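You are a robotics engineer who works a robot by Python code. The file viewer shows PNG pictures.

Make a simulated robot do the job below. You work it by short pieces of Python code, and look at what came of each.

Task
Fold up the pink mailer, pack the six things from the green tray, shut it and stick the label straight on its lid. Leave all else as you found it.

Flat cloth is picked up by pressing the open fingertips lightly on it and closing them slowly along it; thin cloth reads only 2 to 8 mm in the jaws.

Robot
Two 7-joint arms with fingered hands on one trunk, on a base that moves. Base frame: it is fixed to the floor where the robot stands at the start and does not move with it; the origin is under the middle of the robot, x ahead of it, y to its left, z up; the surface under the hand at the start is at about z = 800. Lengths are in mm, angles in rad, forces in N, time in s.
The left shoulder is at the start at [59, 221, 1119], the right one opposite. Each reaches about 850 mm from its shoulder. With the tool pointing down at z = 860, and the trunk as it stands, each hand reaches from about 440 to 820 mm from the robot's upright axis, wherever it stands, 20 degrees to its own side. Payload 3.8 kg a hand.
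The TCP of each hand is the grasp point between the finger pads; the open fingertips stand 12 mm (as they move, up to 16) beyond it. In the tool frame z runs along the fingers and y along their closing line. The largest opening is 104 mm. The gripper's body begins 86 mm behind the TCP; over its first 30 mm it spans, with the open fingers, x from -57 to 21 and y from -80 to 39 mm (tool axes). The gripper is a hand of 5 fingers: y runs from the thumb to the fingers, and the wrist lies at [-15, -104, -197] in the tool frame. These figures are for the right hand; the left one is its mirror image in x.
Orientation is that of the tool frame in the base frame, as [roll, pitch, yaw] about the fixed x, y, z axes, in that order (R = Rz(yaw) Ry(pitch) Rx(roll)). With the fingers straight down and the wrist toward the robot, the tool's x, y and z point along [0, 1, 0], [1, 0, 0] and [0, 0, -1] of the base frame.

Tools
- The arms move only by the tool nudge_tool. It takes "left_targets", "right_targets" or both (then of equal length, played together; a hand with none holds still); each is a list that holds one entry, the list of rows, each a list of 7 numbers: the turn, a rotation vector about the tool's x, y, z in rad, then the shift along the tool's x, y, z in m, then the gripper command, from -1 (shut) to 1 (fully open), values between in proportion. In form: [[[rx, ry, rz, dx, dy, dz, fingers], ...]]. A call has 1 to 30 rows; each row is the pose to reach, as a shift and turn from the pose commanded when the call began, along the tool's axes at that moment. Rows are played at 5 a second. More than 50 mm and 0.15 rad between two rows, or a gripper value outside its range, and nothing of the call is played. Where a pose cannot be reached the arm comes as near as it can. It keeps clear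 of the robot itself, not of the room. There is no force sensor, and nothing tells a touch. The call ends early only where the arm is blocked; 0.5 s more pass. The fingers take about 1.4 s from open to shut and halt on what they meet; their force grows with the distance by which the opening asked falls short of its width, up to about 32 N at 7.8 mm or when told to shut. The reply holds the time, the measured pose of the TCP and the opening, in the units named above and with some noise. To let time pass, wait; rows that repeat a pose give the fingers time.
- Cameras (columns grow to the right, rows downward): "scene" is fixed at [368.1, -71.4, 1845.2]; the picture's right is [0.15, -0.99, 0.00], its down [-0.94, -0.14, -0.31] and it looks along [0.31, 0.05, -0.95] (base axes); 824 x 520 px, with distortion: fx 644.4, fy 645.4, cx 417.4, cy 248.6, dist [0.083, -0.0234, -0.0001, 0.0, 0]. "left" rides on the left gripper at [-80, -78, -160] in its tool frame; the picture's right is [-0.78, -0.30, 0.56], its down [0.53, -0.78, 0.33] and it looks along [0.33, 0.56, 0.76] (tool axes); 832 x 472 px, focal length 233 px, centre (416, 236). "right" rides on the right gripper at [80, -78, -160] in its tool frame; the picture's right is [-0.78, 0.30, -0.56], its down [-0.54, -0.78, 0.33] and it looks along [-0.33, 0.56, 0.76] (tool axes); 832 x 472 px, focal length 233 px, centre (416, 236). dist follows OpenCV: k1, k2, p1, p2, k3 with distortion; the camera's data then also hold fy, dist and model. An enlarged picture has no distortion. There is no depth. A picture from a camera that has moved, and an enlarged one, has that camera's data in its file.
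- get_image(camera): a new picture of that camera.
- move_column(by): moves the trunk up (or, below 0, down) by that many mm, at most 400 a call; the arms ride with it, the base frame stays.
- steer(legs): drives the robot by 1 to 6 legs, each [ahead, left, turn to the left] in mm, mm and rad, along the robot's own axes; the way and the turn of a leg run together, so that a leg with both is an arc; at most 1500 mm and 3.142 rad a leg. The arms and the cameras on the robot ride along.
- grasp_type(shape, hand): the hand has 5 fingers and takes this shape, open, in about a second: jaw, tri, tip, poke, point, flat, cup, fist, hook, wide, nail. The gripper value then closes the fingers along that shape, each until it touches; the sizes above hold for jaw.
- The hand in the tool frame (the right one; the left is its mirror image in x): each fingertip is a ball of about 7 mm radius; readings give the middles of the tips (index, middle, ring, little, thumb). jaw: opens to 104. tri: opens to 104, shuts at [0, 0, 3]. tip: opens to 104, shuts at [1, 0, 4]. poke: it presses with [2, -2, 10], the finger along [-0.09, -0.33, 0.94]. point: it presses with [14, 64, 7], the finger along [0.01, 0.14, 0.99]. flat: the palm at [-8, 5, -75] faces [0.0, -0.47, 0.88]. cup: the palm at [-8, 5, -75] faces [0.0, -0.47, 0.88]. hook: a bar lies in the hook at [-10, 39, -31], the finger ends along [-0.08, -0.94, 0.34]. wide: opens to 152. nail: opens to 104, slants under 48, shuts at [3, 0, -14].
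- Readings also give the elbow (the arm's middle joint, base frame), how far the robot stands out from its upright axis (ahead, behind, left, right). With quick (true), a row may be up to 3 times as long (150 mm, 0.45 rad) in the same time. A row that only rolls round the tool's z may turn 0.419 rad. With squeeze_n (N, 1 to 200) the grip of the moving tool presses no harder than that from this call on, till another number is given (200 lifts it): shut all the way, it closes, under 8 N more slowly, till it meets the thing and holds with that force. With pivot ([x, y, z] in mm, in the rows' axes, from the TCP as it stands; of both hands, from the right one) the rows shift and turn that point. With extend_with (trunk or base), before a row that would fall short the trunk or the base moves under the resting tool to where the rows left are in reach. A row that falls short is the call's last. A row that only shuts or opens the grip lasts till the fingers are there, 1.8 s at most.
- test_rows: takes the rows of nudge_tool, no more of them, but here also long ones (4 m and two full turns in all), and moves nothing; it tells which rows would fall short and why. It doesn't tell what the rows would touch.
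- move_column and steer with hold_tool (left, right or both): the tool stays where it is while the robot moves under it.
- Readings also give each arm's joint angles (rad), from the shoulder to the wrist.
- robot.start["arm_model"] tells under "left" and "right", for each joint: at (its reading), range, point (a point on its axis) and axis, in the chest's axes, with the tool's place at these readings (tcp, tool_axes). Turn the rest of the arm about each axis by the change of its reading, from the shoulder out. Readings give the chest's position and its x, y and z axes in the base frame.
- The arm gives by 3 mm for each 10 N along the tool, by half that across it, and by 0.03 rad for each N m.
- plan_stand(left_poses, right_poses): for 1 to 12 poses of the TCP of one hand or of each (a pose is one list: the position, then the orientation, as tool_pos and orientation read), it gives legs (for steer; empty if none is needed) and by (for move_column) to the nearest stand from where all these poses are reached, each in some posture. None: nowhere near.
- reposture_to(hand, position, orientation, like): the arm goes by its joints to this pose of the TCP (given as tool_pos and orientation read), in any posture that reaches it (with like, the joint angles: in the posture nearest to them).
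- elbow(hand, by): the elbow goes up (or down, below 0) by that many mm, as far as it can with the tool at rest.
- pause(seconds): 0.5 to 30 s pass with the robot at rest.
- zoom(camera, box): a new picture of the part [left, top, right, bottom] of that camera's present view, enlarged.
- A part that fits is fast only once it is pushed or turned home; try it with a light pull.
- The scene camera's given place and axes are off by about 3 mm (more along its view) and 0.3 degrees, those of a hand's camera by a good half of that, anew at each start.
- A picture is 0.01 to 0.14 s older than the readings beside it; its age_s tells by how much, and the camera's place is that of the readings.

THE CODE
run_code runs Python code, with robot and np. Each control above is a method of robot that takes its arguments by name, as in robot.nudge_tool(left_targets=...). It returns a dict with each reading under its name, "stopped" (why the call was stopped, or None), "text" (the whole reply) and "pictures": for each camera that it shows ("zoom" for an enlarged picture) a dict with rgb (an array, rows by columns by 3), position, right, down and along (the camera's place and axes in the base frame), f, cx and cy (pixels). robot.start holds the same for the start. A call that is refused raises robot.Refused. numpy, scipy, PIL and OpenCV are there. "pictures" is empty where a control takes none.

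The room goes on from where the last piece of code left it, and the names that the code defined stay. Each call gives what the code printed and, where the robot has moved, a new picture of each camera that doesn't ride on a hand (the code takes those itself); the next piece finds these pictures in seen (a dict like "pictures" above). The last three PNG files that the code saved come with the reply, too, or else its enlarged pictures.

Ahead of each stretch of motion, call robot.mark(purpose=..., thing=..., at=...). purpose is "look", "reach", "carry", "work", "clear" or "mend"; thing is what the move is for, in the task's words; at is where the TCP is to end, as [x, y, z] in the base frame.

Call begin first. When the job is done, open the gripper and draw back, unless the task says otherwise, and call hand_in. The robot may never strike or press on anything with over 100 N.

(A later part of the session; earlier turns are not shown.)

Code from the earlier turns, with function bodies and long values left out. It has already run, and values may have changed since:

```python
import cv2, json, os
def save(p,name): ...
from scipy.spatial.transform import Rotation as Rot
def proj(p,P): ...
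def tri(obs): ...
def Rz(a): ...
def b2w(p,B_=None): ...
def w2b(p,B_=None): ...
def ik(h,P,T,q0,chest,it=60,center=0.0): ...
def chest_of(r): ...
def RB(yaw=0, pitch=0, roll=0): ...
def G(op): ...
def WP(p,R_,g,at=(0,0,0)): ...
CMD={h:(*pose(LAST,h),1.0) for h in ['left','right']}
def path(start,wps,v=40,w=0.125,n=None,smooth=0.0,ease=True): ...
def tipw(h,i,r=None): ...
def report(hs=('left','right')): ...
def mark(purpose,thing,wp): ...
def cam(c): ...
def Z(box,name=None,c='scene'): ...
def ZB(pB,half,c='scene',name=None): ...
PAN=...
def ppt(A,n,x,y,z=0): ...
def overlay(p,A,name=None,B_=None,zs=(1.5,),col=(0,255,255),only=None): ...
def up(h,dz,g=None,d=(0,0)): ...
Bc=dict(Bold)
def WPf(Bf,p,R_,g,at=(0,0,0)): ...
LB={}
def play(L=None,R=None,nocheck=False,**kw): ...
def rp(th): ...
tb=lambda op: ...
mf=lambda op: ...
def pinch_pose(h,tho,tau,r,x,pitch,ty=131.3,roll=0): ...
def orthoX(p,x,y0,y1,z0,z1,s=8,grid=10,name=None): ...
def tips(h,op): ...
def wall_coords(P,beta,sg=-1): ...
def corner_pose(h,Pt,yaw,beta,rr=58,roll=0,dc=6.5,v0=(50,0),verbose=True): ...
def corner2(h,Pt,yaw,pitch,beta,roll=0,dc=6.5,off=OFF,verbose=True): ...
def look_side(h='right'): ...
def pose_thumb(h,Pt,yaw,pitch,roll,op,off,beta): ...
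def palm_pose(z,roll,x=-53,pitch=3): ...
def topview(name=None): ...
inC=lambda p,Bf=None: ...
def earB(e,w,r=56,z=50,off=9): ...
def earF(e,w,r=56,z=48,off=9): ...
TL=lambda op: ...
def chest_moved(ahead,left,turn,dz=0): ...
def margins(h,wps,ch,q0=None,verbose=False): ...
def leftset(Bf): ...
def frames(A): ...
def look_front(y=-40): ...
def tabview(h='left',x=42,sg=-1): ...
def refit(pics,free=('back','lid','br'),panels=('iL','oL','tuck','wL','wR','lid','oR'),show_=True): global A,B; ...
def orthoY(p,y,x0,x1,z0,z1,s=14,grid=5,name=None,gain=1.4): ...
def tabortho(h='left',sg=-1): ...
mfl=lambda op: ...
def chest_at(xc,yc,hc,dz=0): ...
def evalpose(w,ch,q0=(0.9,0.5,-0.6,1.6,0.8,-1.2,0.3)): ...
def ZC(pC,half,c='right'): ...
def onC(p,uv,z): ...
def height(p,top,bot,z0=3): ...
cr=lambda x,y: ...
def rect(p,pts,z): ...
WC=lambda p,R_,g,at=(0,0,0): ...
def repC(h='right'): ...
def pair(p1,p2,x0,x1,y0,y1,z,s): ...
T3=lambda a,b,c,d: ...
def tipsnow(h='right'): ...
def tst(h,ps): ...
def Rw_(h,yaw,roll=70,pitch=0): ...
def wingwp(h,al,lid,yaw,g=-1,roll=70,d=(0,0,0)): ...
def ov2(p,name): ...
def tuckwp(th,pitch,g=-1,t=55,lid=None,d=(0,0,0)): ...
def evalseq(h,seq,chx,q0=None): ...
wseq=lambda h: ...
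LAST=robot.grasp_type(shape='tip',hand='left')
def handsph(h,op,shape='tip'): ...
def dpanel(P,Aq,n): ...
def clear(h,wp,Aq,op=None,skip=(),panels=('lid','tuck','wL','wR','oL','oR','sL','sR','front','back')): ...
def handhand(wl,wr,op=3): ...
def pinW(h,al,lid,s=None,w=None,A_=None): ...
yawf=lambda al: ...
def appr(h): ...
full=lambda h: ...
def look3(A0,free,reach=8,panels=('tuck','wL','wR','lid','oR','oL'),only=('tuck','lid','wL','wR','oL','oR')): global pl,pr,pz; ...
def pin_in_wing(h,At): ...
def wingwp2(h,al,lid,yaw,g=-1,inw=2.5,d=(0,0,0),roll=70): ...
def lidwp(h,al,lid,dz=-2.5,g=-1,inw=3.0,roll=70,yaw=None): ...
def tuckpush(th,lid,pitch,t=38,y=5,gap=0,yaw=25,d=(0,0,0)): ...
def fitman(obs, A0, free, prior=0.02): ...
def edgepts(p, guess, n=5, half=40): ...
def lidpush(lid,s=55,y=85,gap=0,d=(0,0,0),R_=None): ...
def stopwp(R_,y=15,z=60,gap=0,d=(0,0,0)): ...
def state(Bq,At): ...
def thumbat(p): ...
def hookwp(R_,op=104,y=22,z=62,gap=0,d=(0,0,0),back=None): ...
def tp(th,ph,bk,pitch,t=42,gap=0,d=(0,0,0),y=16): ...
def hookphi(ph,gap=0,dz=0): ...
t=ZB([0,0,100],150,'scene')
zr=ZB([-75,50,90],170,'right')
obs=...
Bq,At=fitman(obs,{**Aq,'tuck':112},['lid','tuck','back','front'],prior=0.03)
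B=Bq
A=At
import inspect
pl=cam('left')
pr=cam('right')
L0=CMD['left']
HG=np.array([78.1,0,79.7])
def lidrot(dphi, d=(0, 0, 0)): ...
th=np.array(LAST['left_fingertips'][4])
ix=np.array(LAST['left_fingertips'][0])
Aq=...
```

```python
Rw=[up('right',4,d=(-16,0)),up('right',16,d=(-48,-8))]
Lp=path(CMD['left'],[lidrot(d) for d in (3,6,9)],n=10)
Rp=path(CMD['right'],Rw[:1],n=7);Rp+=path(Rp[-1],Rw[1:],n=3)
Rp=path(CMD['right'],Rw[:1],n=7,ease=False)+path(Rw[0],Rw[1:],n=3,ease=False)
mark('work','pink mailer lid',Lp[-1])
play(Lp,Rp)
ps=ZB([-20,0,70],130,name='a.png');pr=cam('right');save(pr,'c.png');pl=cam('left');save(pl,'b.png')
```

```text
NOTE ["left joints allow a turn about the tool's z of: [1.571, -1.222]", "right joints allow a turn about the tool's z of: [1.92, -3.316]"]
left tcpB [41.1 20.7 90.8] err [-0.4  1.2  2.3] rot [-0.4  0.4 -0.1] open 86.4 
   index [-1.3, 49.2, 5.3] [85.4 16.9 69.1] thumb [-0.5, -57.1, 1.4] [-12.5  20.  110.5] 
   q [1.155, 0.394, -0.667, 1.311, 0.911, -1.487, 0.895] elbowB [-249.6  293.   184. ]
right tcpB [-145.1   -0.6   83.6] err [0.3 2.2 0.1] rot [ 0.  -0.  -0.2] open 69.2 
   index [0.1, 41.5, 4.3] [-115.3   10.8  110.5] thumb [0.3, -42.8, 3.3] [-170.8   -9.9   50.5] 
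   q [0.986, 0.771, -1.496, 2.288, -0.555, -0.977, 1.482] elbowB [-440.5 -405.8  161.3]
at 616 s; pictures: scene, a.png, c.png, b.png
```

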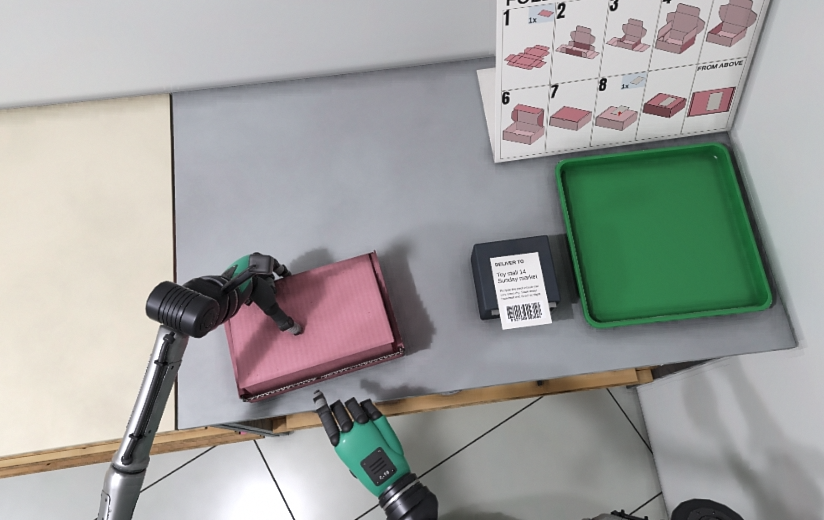

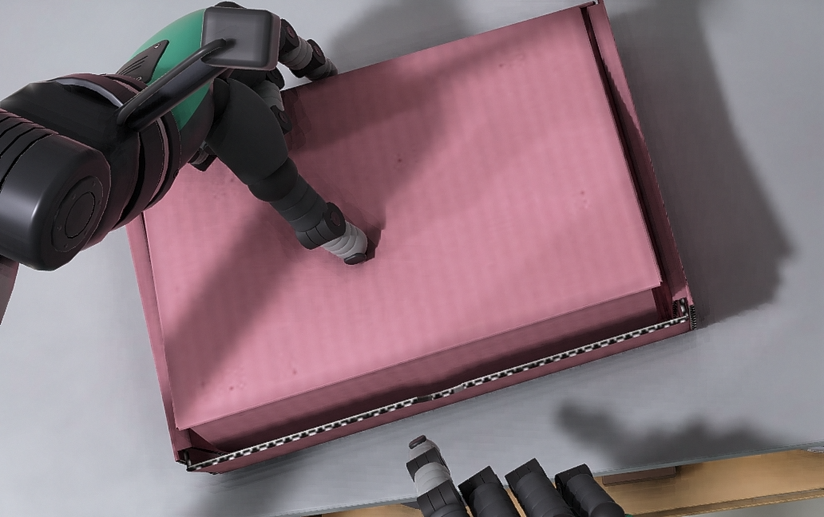

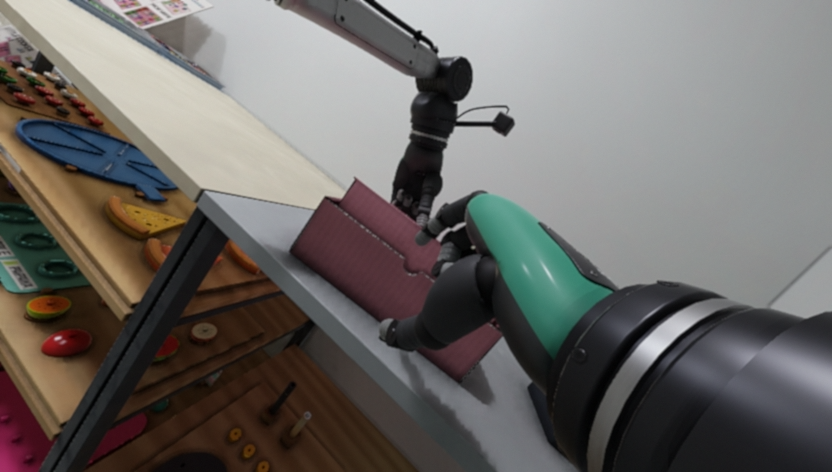

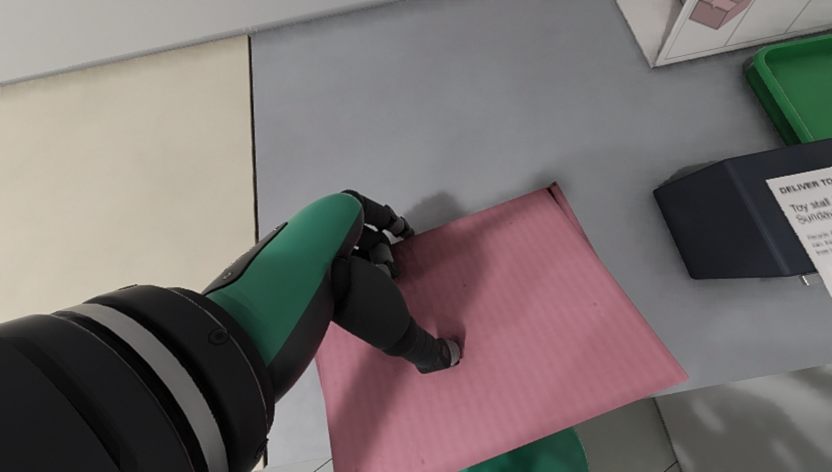

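```python
print(CMD['left'][2],L0[2]); print(LAST['text'])
print(tipsnow('left')[0])
pz=ZB([-20,20,90],45,name='a.png')
pz2=Z([300,150,520,400],'b.png','left')
```

```text
1.0 1.0
clock: 614.5
left_tool_pos: [573.1, 161.6, 890.8]
left_orientation: [-2.736, 0.411, 2.177]
left_opening: 86.4
left_shape: tip
left_fingertips: [[-1.3, 49.2, 5.3], [9.0, -3.4, -46.5], [24.4, -6.8, -56.0], [35.8, -8.2, -61.9], [-0.5, -57.1, 1.4]]
left_joint angles: [1.155, 0.394, -0.667, 1.311, 0.911, -1.487, 0.895]
left_elbow: [193.7, 282.9, 984.0]
right_tool_pos: [414.0, 62.5, 883.6]
right_orientation: [2.338, 0.0, 2.374]
right_opening: 69.2
right_shape: tip
right_fingertips: [[0.1, 41.5, 4.3], [-9.2, -2.4, -47.4], [-24.6, -7.3, -55.3], [-36.1, -8.4, -61.1], [0.3, -42.8, 3.3]]
right_joint angles: [0.986, 0.771, -1.496, 2.288, -0.555, -0.977, 1.482]
right_elbow: [321.0, -430.3, 961.3]
left joints allow a turn about the tool's z of: [1.571, -1.222]
right joints allow a turn about the tool's z of: [1.92, -3.316]
trunk travel left (down, up): [-200.0, 257.0]
robot x, y, heading: [-10.2, -103.0, 0.286]
stands out: [697.0, 355.0, 395.0, 456.0]
chest position: [8.6, -98.5, 1126.2]
chest axes: [[0.9458, 0.2758, -0.1717], [-0.28, 0.96, 0.0], [0.1648, 0.048, 0.9852]]
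[[ -1.   57.8   3.9]
 [  8.8  -3.  -45.9]
 [ 24.9  -6.2 -55.7]
 [ 36.   -7.2 -61.6]
 [ -1.8 -56.5   1.5]]
at 619 s; pictures: scene, a.png, b.png
```

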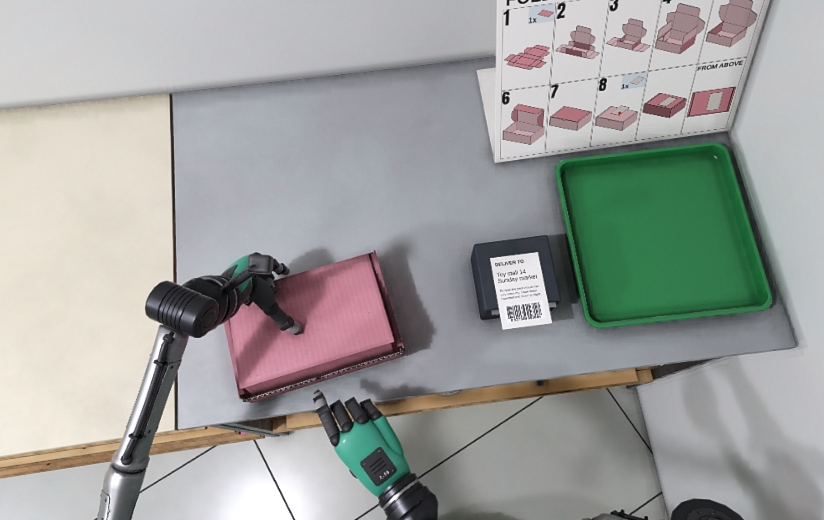

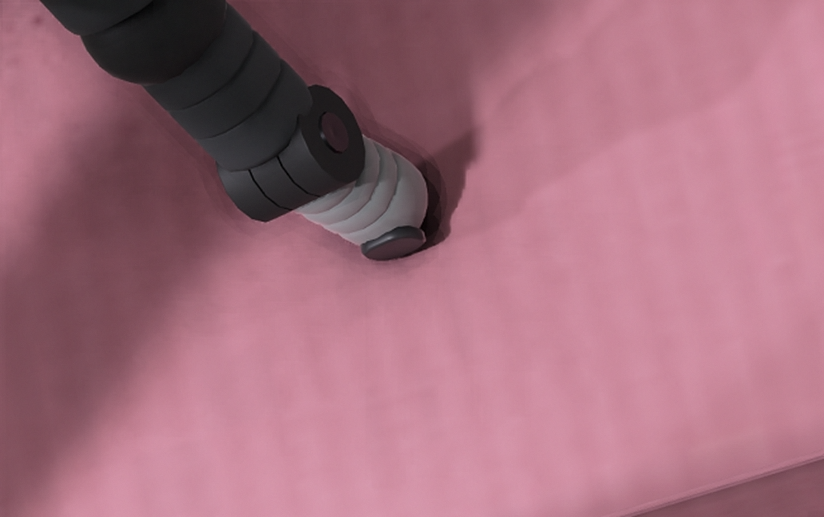

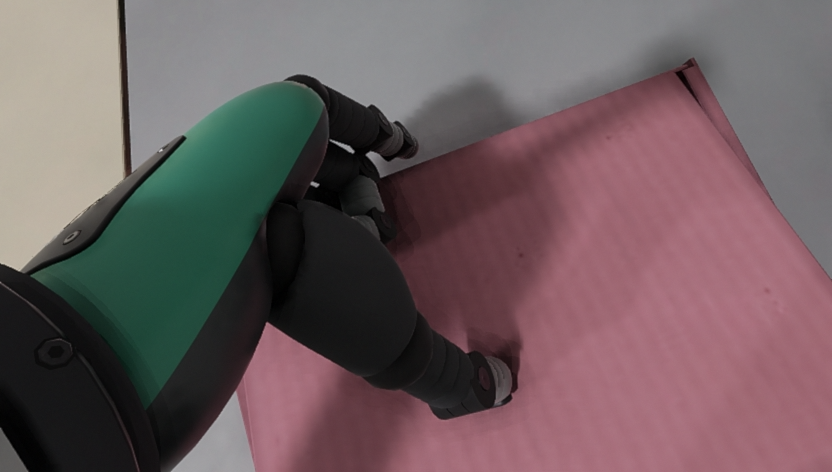

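```python
p1=Z([440,225,600,340],'a.png');p2=Z([590,60,750,150],'b.png');p3=Z([632,130,832,330],'c.png','left')
print({k:(inC(v) if True else v) for k,v in LB.items()})
```

```text
{'BL': array([607.2, -63.1, 877.1]), 'BR': array([ 639.7, -132. ,  876.7]), 'FL': array([ 502.6, -111.5,  877.7]), 'FR': array([ 534.7, -180.4,  878.7]), 'disp top BL': array([622.5, -34.8, 873.2])}
at 622 s; pictures: a.png, b.png, c.png
```

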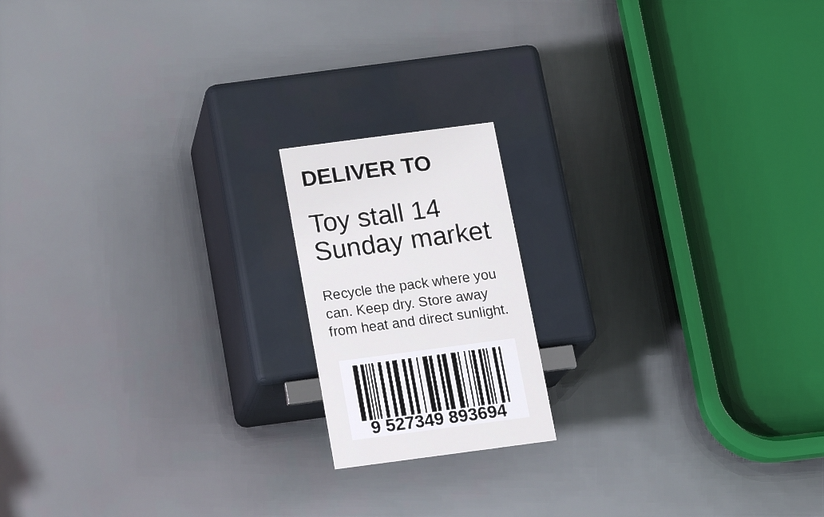

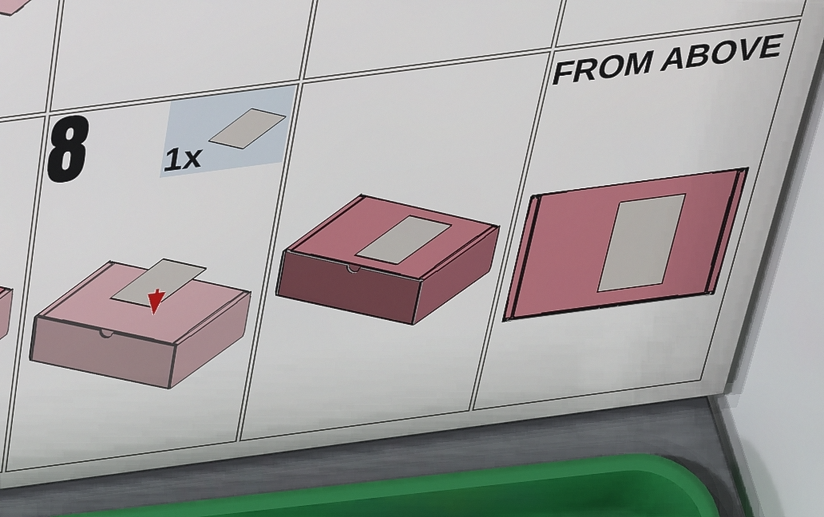

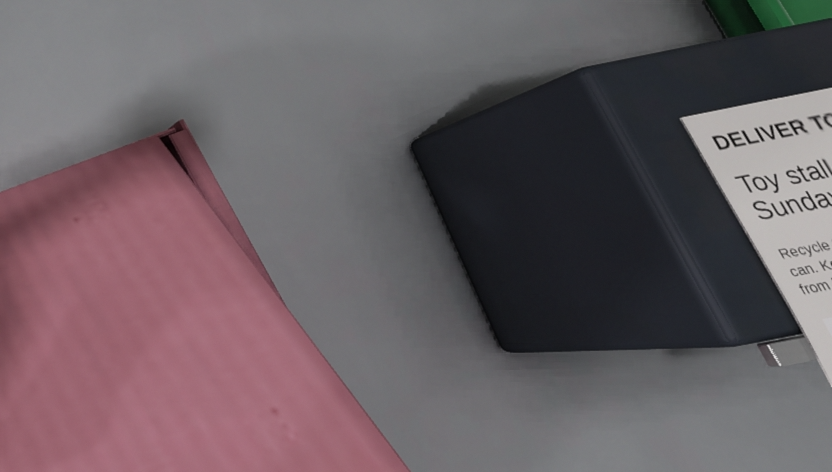

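```python
for n,uv,z in [('BL',(279,149),77.5),('BR',(493.5,122),77.5),('FL',(334,468.5),77.5),('FR',(556,440),77.5),('barFL',(287,405),76),('barFR',(577,366),76),('barBL',(285,383),76),('barBR',(574,345),76),('dispTopFL',(256,384),77),('dispTopFR',(596,338),77)]:
    print(n,onC(p1,uv,z))
Hh=cv2.getPerspectiveTransform(np.float32([(531,196),(748,168),(714,293),(503,321)]),np.float32([(80.5,124.5),(80.5,-124.5),(-80.5,-124.5),(-80.5,124.5)]))
print(cv2.perspectiveTransform(np.float32([[(619,202),(686,194),(663,283),(598,291)]]),Hh))
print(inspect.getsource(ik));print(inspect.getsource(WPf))
pre=WC([-200,-366,88],RB(0,80),G(70))
gr=WC([-133,-366,78],RB(0,80),G(20))
print(tst('right',path(CMD['right'],[pre,gr])))
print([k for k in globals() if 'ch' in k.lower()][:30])
pz=Z([680,70,745,125],'b.png')
```

```text
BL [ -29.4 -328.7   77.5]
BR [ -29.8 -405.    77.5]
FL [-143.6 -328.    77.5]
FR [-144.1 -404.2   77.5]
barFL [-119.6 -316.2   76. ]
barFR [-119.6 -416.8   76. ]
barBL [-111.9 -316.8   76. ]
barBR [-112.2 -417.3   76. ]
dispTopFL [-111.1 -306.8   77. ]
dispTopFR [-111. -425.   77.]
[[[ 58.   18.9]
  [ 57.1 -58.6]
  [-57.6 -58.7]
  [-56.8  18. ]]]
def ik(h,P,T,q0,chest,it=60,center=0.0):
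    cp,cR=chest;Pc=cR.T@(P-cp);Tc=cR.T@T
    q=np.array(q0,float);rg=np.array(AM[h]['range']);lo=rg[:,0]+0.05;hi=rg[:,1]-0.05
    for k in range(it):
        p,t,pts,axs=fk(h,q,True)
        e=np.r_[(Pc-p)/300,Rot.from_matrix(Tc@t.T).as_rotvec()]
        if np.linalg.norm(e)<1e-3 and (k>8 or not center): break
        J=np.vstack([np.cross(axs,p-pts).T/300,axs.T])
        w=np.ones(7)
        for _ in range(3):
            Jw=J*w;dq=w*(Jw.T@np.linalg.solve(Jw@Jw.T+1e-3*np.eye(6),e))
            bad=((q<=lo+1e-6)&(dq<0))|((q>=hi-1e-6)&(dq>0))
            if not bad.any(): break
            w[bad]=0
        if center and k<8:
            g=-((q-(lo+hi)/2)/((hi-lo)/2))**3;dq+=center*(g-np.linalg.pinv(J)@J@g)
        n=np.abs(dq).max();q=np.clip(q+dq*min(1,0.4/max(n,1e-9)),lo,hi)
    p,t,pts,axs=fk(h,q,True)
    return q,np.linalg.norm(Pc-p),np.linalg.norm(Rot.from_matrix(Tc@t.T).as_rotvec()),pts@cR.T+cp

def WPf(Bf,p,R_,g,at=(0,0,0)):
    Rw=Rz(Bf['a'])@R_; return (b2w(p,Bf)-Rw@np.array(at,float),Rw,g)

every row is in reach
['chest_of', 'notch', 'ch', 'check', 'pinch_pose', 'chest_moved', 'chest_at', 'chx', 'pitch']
at 624 s; pictures: scene, b.png
```

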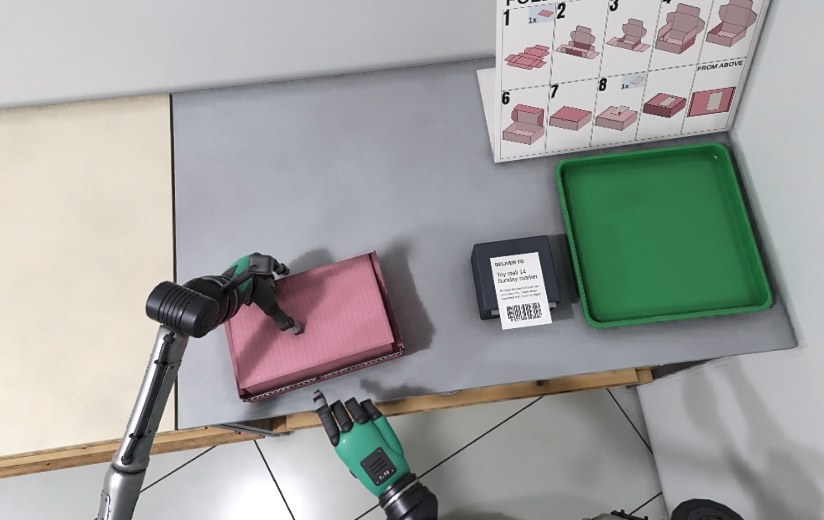

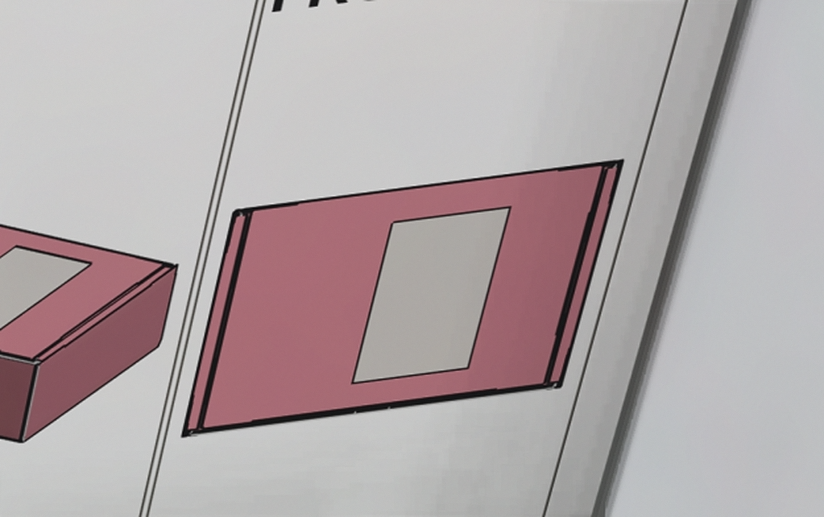

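```python
chx=chest_of(LAST)
pre=WC([-195,-366,88],RB(0,80),G(70))
print(evalseq('right',[pre,gr],chx))
Rp=path(CMD['right'],[pre],v=34,w=0.09)
Lp=path(CMD['left'],[lidrot(d) for d in (13,17,20,23)],n=len(Rp))
print(len(Rp),[clear('right',w,{**A,'lid':A['lid']+9,'tuck':100})[0] for w in Rp[::2]])
mark('work','pink mailer lid',Lp[-1])
play(Lp,Rp);repC()
ps=ZB([-20,0,70],130,name='a.png');pr=cam('right');save(pr,'c.png');pl=cam('left');save(pl,'b.png')
```

```text
('0.48/j4/0', array([ 0.3,  1. , -0.8,  1.8, -1.6, -1.1,  2.4]))
11 [(35.0, 'itip', 'tuck'), (40.0, 'itip', 'lid'), (39.0, 'ttip', 'counter'), (13.0, 'wrist', 'counter'), (-15.0, 'wrist', 'counter'), (-30.0, 'wrist', 'counter')]
NOTE ["left joints allow a turn about the tool's z of: [1.745, -1.745]", "right joints allow a turn about the tool's z of: [3.491, -1.745]"]
left tcpB [39.8 20.  81.2] err [-0.7  0.5  1.8] rot [-0.1  0.5 -0.2] open 90.6 
   index [-0.2, 57.1, 3.2] [96.1 18.1 71.1] thumb [-0.3, -56.9, 1.5] [-16.8  19.4  87.3] 
   q [1.018, 0.487, -0.682, 1.557, 0.752, -1.316, 0.955] elbowB [-274.7  322.1  161. ]
right tcpB [-158.3 -303.8   89.8] err [-1.8  1.3  1.8] rot [-0.1 -0.4  0.2] open 69.2 
   index [0.1, 41.5, 4.3] [-147.2 -305.5  130. ] thumb [0.3, -42.8, 3.3] [-162.1 -302.9   47.1] 
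   q [0.71, 1.246, -1.471, 2.047, -1.48, -1.44, 2.334] elbowB [-553.8 -470.4  218.5]
tcpC [-197.  -365.    89.8] err [-2.   1.   1.8] open 69.2 tips [[-186.0, -365.0, 130.0], [-244.0, -374.0, 95.0], [-253.0, -390.0, 92.0], [-259.0, -401.0, 92.0], [-201.0, -365.0, 47.0]] 
  elbowC [-560. -593.  218.] q [0.71, 1.246, -1.471, 2.047, -1.48, -1.44, 2.334]
at 629 s; pictures: scene, a.png, c.png, b.png
```

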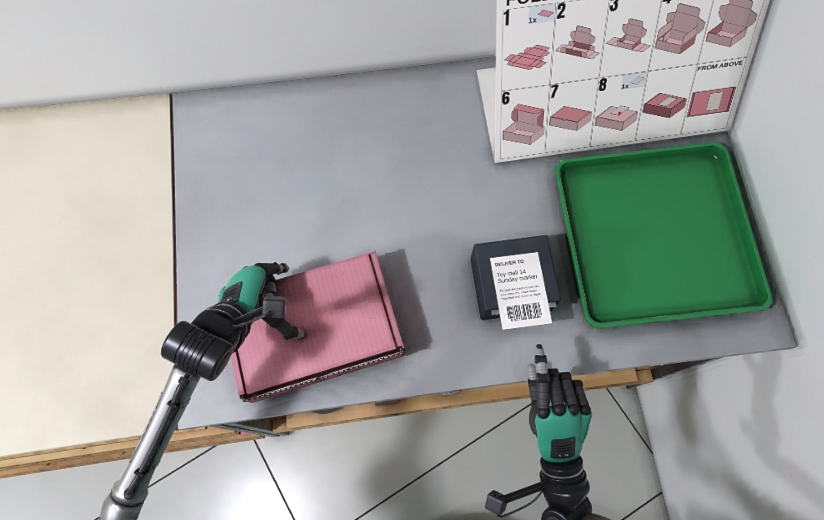

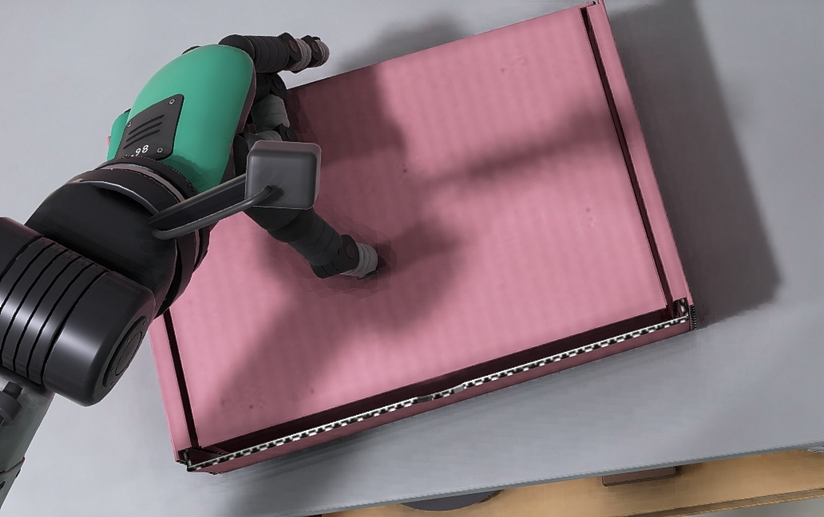

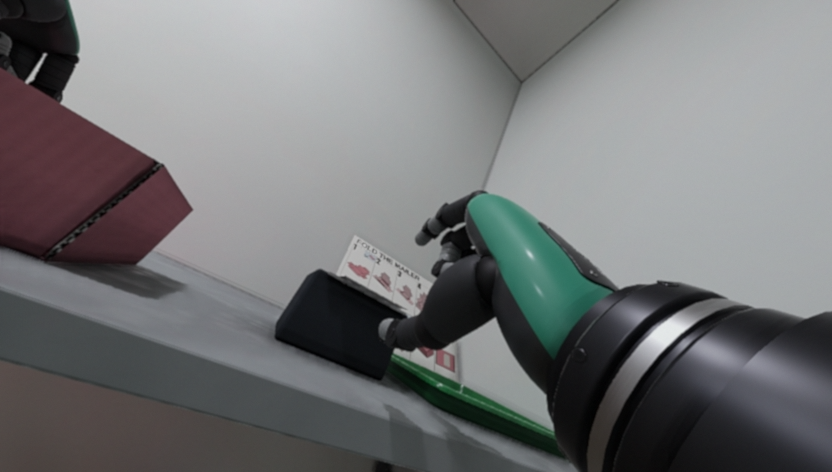

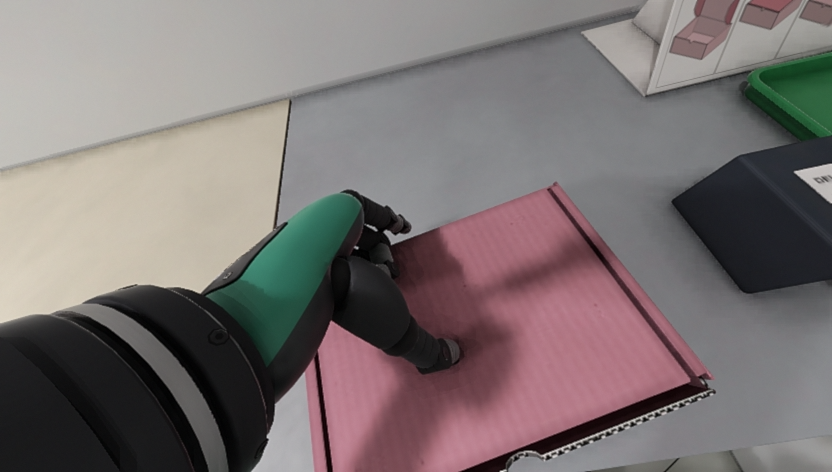

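```python
z1=ZB([-78,-112,80],28,name='a.png');z2=ZB([-78,-112,80],60,'left','b.png');z3=ZC([-135,-366,75],70);save(z3,'c.png')
```

```text
at 632 s; pictures: a.png, b.png, c.png
```

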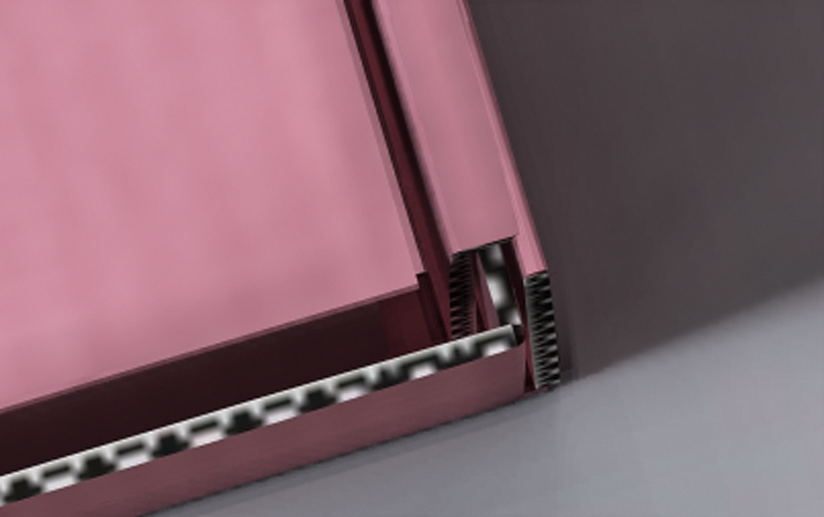

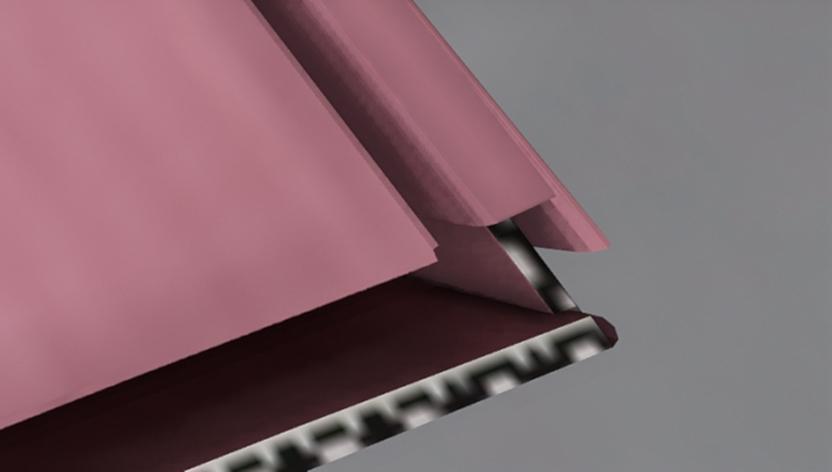

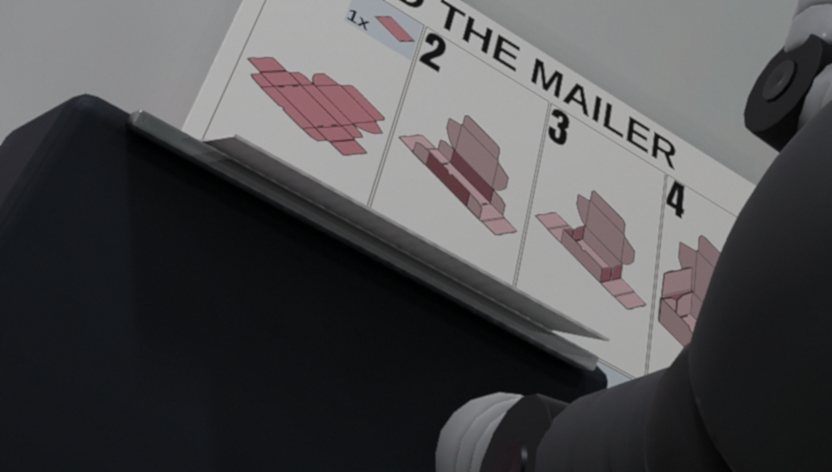

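```python
for n,a,b in [('lid corner',(415,273),(438,246)),('roll inner',(452,255),(487,226)),('roll outer',(517,235),(555,195)),('front wall corner',(513,325),(590,317))]:
    X,r=tri([(z1,np.array(a,float)),(z2,np.array(b,float))]);print(n,w2b(X),r)
for n,a,b in [('FL',(334,468.5),(237,136)),('FR',(556,440),(608,339)),('barFL',(287,405),(137,111))]:
    X,r=tri([(p1,np.array(a,float)),(z3,np.array(b,float))]);print(n,w2b(X,Bc),r)
print('thumb px',proj(z3,tipw('right',4)))
Aq={**A,'lid':89.1,'tuck':92}
overlay(ps,Aq,'a.png',zs=(-1.25,),only=['lid','front','sR','sL']);overlay(pl,Aq,'b.png',zs=(-1.25,),only=['lid','front','sR','sL'])
```

```text
lid corner [ -79.2 -112.2   80.8] [0.5 0.5]
roll inner [ -78.8 -116.3   81.8] [0.4 0.4]
roll outer [ -78.7 -123.2   81.6] [0.5 0.5]
front wall corner [ -87.3 -120.1   79.8] [0.3 0.3]
FL [-143.  -328.5   74. ] [0. 0.]
FR [-143.4 -404.7   74.1] [0.4 0.4]
barFL [-119.  -316.2   73.5] [0.3 0.3]
thumb px [489.4 441.3]
at 632 s; pictures: a.png, b.png
```

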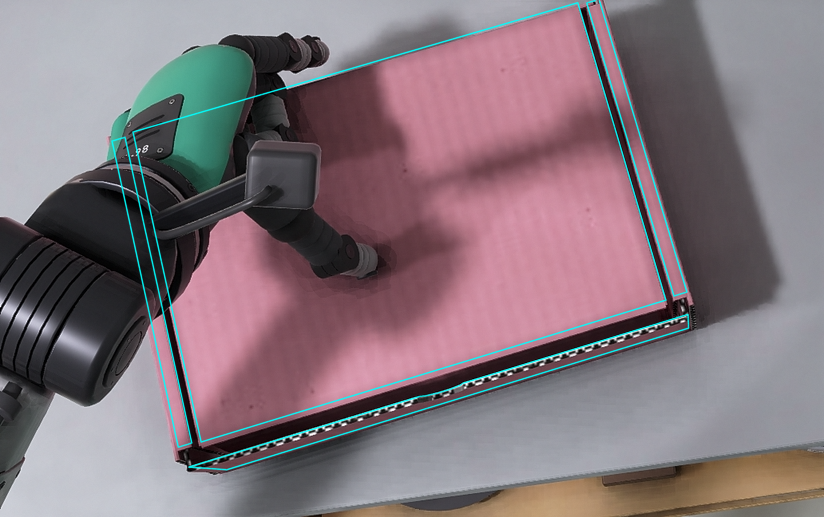

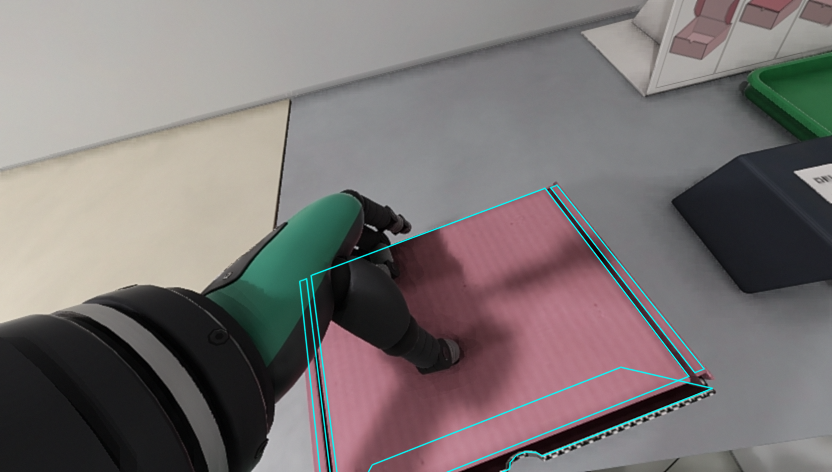

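```python
B={'o':b2w([-2.0,0.3,0]),'a':B['a']};A={**A,'lid':89.1,'tuck':92}
chx=chest_of(LAST)
for yaw,pi,ro in [(-50,10,-10),(-65,15,0),(-65,25,0),(-75,25,0),(-60,30,0),(-90,30,0),(-45,30,0)]:
    hv=WP([40,30,150],RB(yaw,pi,ro),-1);a_=WP([45,-20,92],RB(yaw,pi,ro),-1);b_=WP([45,-48,92],RB(yaw,pi,ro),-1);c_=WP([-45,-20,92],RB(yaw,pi,ro),-1)
    lay=WP([-46,-20,116],RB(0,70),-1)
    print(yaw,pi,ro,evalseq('left',[hv,a_,b_,c_],chx)[0],tst('left',[up('left',15),hv,a_,b_,c_]),handhand(a_,lay))
gr=WC([-134,-366.5,73],RB(0,82),G(20));lf=WC([-150,-366.5,135],RB(0,76),-1);ov=WP([-52,-20,150],RB(0,70),-1)
print(evalseq('right',[gr,lf,ov,lay,WP([-120,-20,125],RB(0,70),-1)],chx),tst('right',[gr,lf,ov,lay,WP([-120,-20,125],RB(0,70),-1)]))
print(clear('right',lay,A,op=0.5))
```

```text
-50 10 -10 0.71/j4/0 every row is in reach (54, 'thenar', 'itip')
-65 15 0 0.70/j4/0 every row is in reach (55, 'thenar', 'itip')
-65 25 0 0.65/j4/0 every row is in reach (56, 'thenar', 'itip')
-75 25 0 0.77/j4/0 every row is in reach (65, 'palm', 'idip')
-60 30 0 0.59/j4/0 every row is in reach (50, 'cam', 'imcp')
-90 30 0 0.62/j6/0 every row is in reach (66, 'ipip', 'itip')
-45 30 0 0.46/j4/0 every row is in reach (12, 'cam', 'imcp')
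('0.36/j4/0', array([ 0.3,  0.4, -1. ,  2.1, -1.4, -0.9,  1.5])) every row is in reach
[(8.0, 'tmid', 'front'), (11.0, 'tip_', 'lid'), (12.0, 'tip_', 'tuck')]
at 637 s; pictures: scene
```

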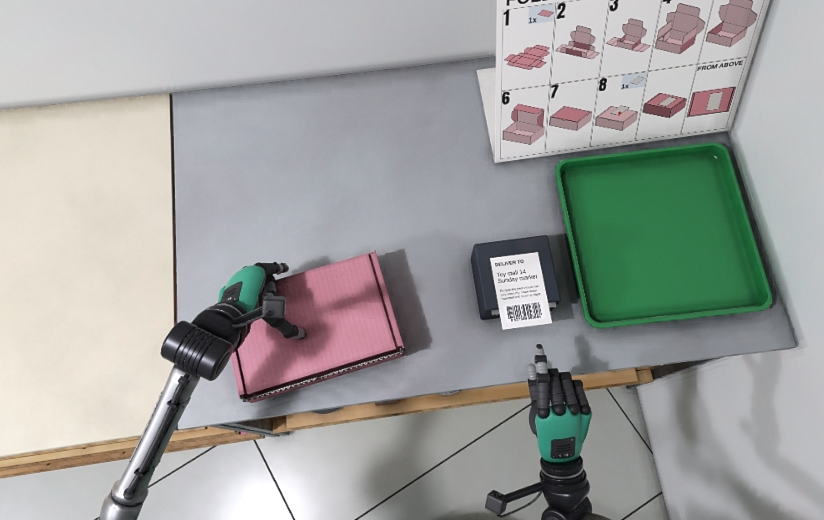

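```python
gr=WC([-133.5,-367.5,72.5],RB(0,82),G(22))
mark('reach','label',gr)
LAST=robot.grasp_type(shape='tri',hand='right');CMD['right']=(CMD['right'][0],CMD['right'][1],1.0)
print(LAST['right_fingertips'])
RLp=RB(-75,25,0)
hv=WP([45,45,150],RLp,-1)
Lw=[up('left',28),hv]
Rw=[WC([-165,-367.5,76],RB(0,82),G(40)),gr]
Lp=path(CMD['left'],Lw,w=0.11,smooth=0.6);Rp=path(CMD['right'],Rw,n=len(Lp),smooth=0.5)
print(len(Lp),[clear('left',w,A)[0] for w in Lp[:7]])
play(Lp,Rp,squeeze_n=8);repC()
z3=ZC([-135,-366,75],60);save(z3,'c.png');p1=Z([460,240,600,380],'a.png');ps=ZB([-20,0,70],130,name='b.png')
```

```text
[[9.2, 56.1, 4.0], [-8.9, 55.0, 4.8], [-24.6, -7.3, -55.3], [-36.1, -8.4, -61.1], [0.4, -58.4, 1.6]]
15 [(5.0, 'ttip', 'lid'), (19.0, 'itip', 'back'), (23.0, 'ttip', 'lid'), (23.0, 'ttip', 'lid'), (24.0, 'ttip', 'lid'), (26.0, 'ttip', 'lid'), (28.0, 'ttip', 'lid')]
NOTE ["left joints allow a turn about the tool's z of: [1.047, -3.665]", "right joints allow a turn about the tool's z of: [3.491, -1.92]"]
left tcpB [ 45.8  43.5 147.7] err [ 0.8 -1.5 -2.3] rot [-0.3  0.   0.2] open 0.3 
   index [-2.4, 3.1, 3.7] [ 44.6  38.6 145.7] thumb [-0.4, -7.3, 3.9] [ 44.1  48.1 141.1] 
   q [1.054, 0.562, -0.515, 1.358, 1.592, -1.182, -0.819] elbowB [-272.1  345.5  174.5]
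right tcpB [ -94.1 -316.    71.3] err [-0.1  0.9 -1.2] rot [-0.2  0.2 -0.1] open 22.0 
   index [8.5, 17.9, 3.8] [ -86.4 -308.6   88.4] thumb [-0.4, -18.8, 3.1] [ -93.8 -316.5   52.3] 
   q [0.768, 1.091, -1.419, 1.801, -1.475, -1.354, 2.412] elbowB [-522.  -457.1  188.3]
tcpC [-133.7 -366.7   71.3] err [-0.2  0.8 -1.2] open 22.0 tips [[-127.0, -358.0, 88.0], [-128.0, -376.0, 88.0], [-189.0, -391.0, 72.0], [-195.0, -403.0, 72.0], [-133.0, -367.0, 52.0]] 
  elbowC [-533. -575.  188.] q [0.768, 1.091, -1.419, 1.801, -1.475, -1.354, 2.412]
at 643 s; pictures: scene, c.png, a.png, b.png
```

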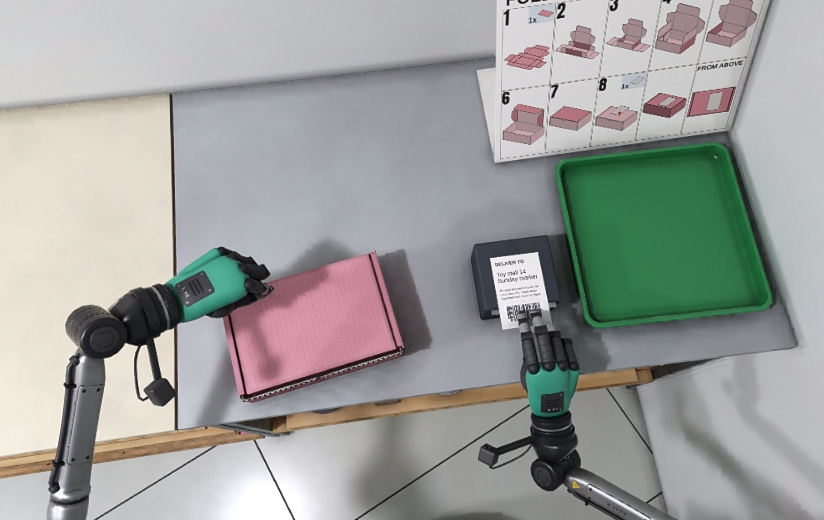

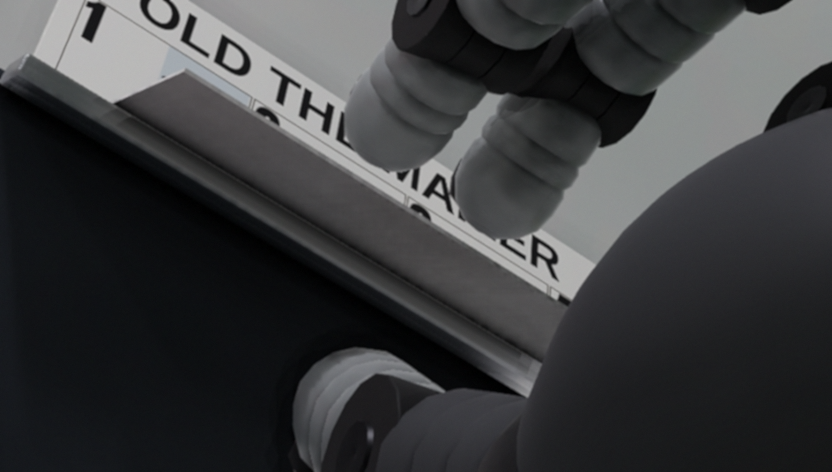

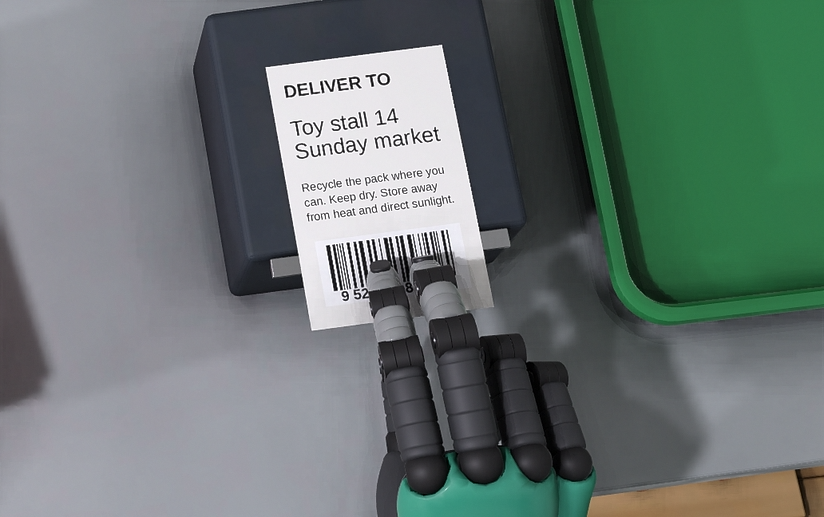

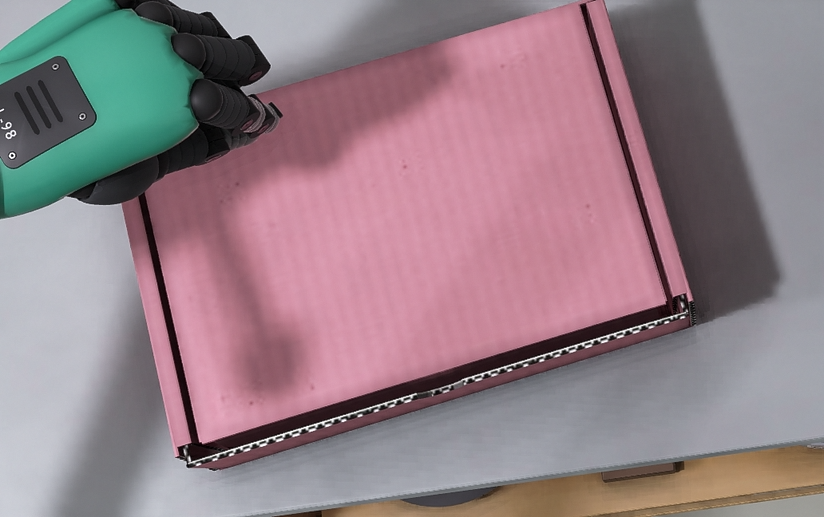

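```python
w=up('right',2.8,g=-1)
mark('reach','label',w)
play(None,[up('right',2.8,g=G(10)),w,w,w],squeeze_n=10);repC()
print(LAST['right_fingertips'])
z3=ZC([-135,-366,75],60);save(z3,'c.png');p1=Z([460,240,600,380],'a.png');pl=cam('left');save(pl,'b.png')
```

```text
NOTE ["right joints allow a turn about the tool's z of: [3.491, -1.92]"]
right tcpB [ -93.3 -317.2   77.3] err [ 0.7 -0.4  2. ] rot [-0.2  0.  -0.1] open 0.0 
   index [8.9, 4.1, 4.8] [ -86.6 -309.3   80.7] thumb [-0.7, -7.0, 3.2] [ -91.3 -318.3   69.9] 
   q [0.77, 1.094, -1.414, 1.812, -1.471, -1.351, 2.409] elbowB [-521.3 -455.7  189.8]
tcpC [-132.8 -367.8   77.3] err [ 0.7 -0.3  2. ] open 0.0 tips [[-127.0, -359.0, 81.0], [-128.0, -377.0, 81.0], [-191.0, -392.0, 79.0], [-198.0, -404.0, 79.0], [-131.0, -368.0, 70.0]] 
  elbowC [-533. -574.  190.] q [0.77, 1.094, -1.414, 1.812, -1.471, -1.351, 2.409]
[[8.9, 4.1, 4.8], [-9.3, 4.6, 3.7], [-24.2, -6.4, -58.2], [-36.2, -7.9, -64.9], [-0.7, -7.0, 3.2]]
at 645 s; pictures: scene, c.png, a.png, b.png
```

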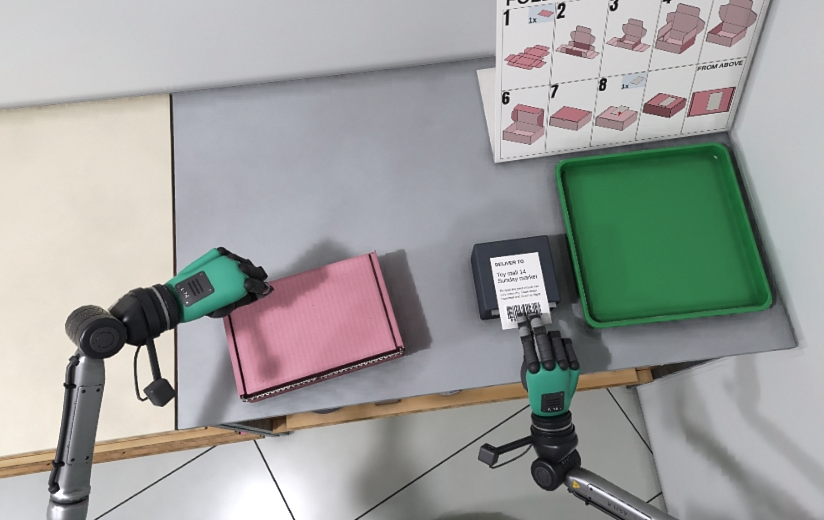

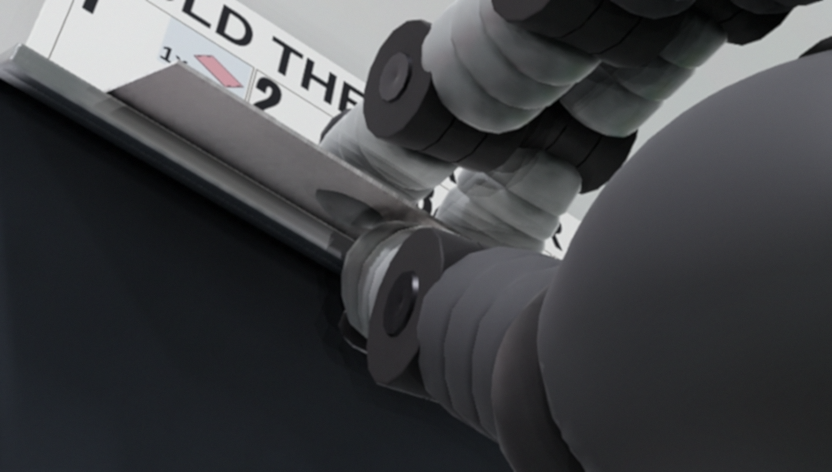

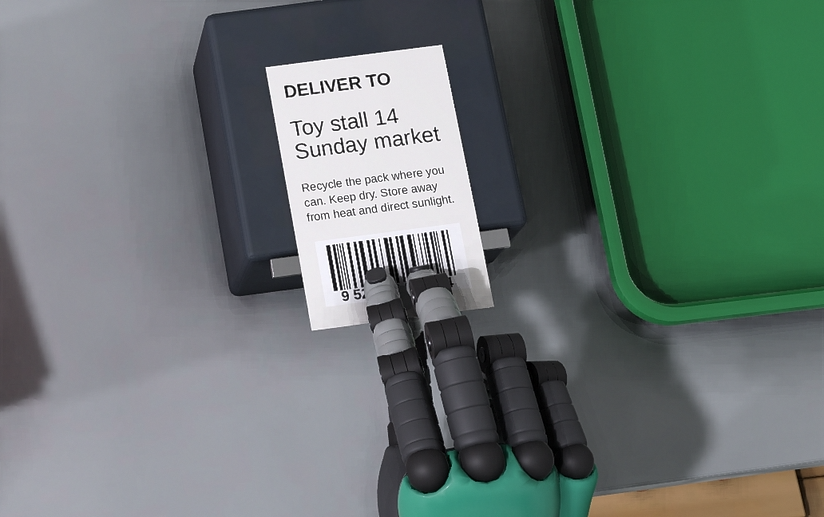

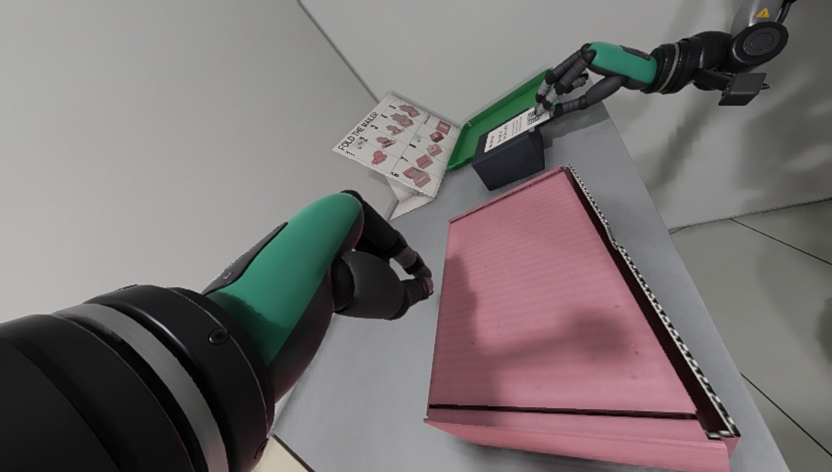

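```python
w1=WC([-143,-367.5,82],RB(0,82),-1);w2=WC([-155,-367.5,106],RB(0,82),-1)
mark('carry','label',w2)
play(None,path(CMD['right'],[w1,w2],n=9,smooth=0.1));repC()
print(LAST['right_fingertips'])
pr=cam('right');save(pr,'c.png');p1=Z([460,240,600,380],'a.png');z2=ZC([-100,-366,90],80,'left');save(z2,'b.png')
```

```text
NOTE ["right joints allow a turn about the tool's z of: [3.491, -1.92]"]
right tcpB [-115.8 -313.   105.4] err [-0.6  0.4 -0.6] rot [-0.2  0.2 -0.1] open 0.0 
   index [7.9, 3.1, 4.2] [-109.9 -305.9  107.8] thumb [-0.2, -6.8, 1.3] [-115.5 -313.3   98.5] 
   q [0.792, 1.201, -1.436, 1.972, -1.435, -1.365, 2.349] elbowB [-534.4 -470.5  213.5]
tcpC [-155.6 -367.2  105.4] err [-0.6  0.3 -0.6] open 0.0 tips [[-151.0, -359.0, 108.0], [-151.0, -376.0, 109.0], [-221.0, -392.0, 109.0], [-227.0, -404.0, 110.0], [-155.0, -367.0, 98.0]] 
  elbowC [-543. -590.  214.] q [0.792, 1.201, -1.436, 1.972, -1.435, -1.365, 2.349]
[[7.9, 3.1, 4.2], [-9.2, 4.0, 4.3], [-25.0, -6.0, -65.4], [-37.0, -6.0, -71.2], [-0.2, -6.8, 1.3]]
at 647 s; pictures: scene, c.png, a.png, b.png
```

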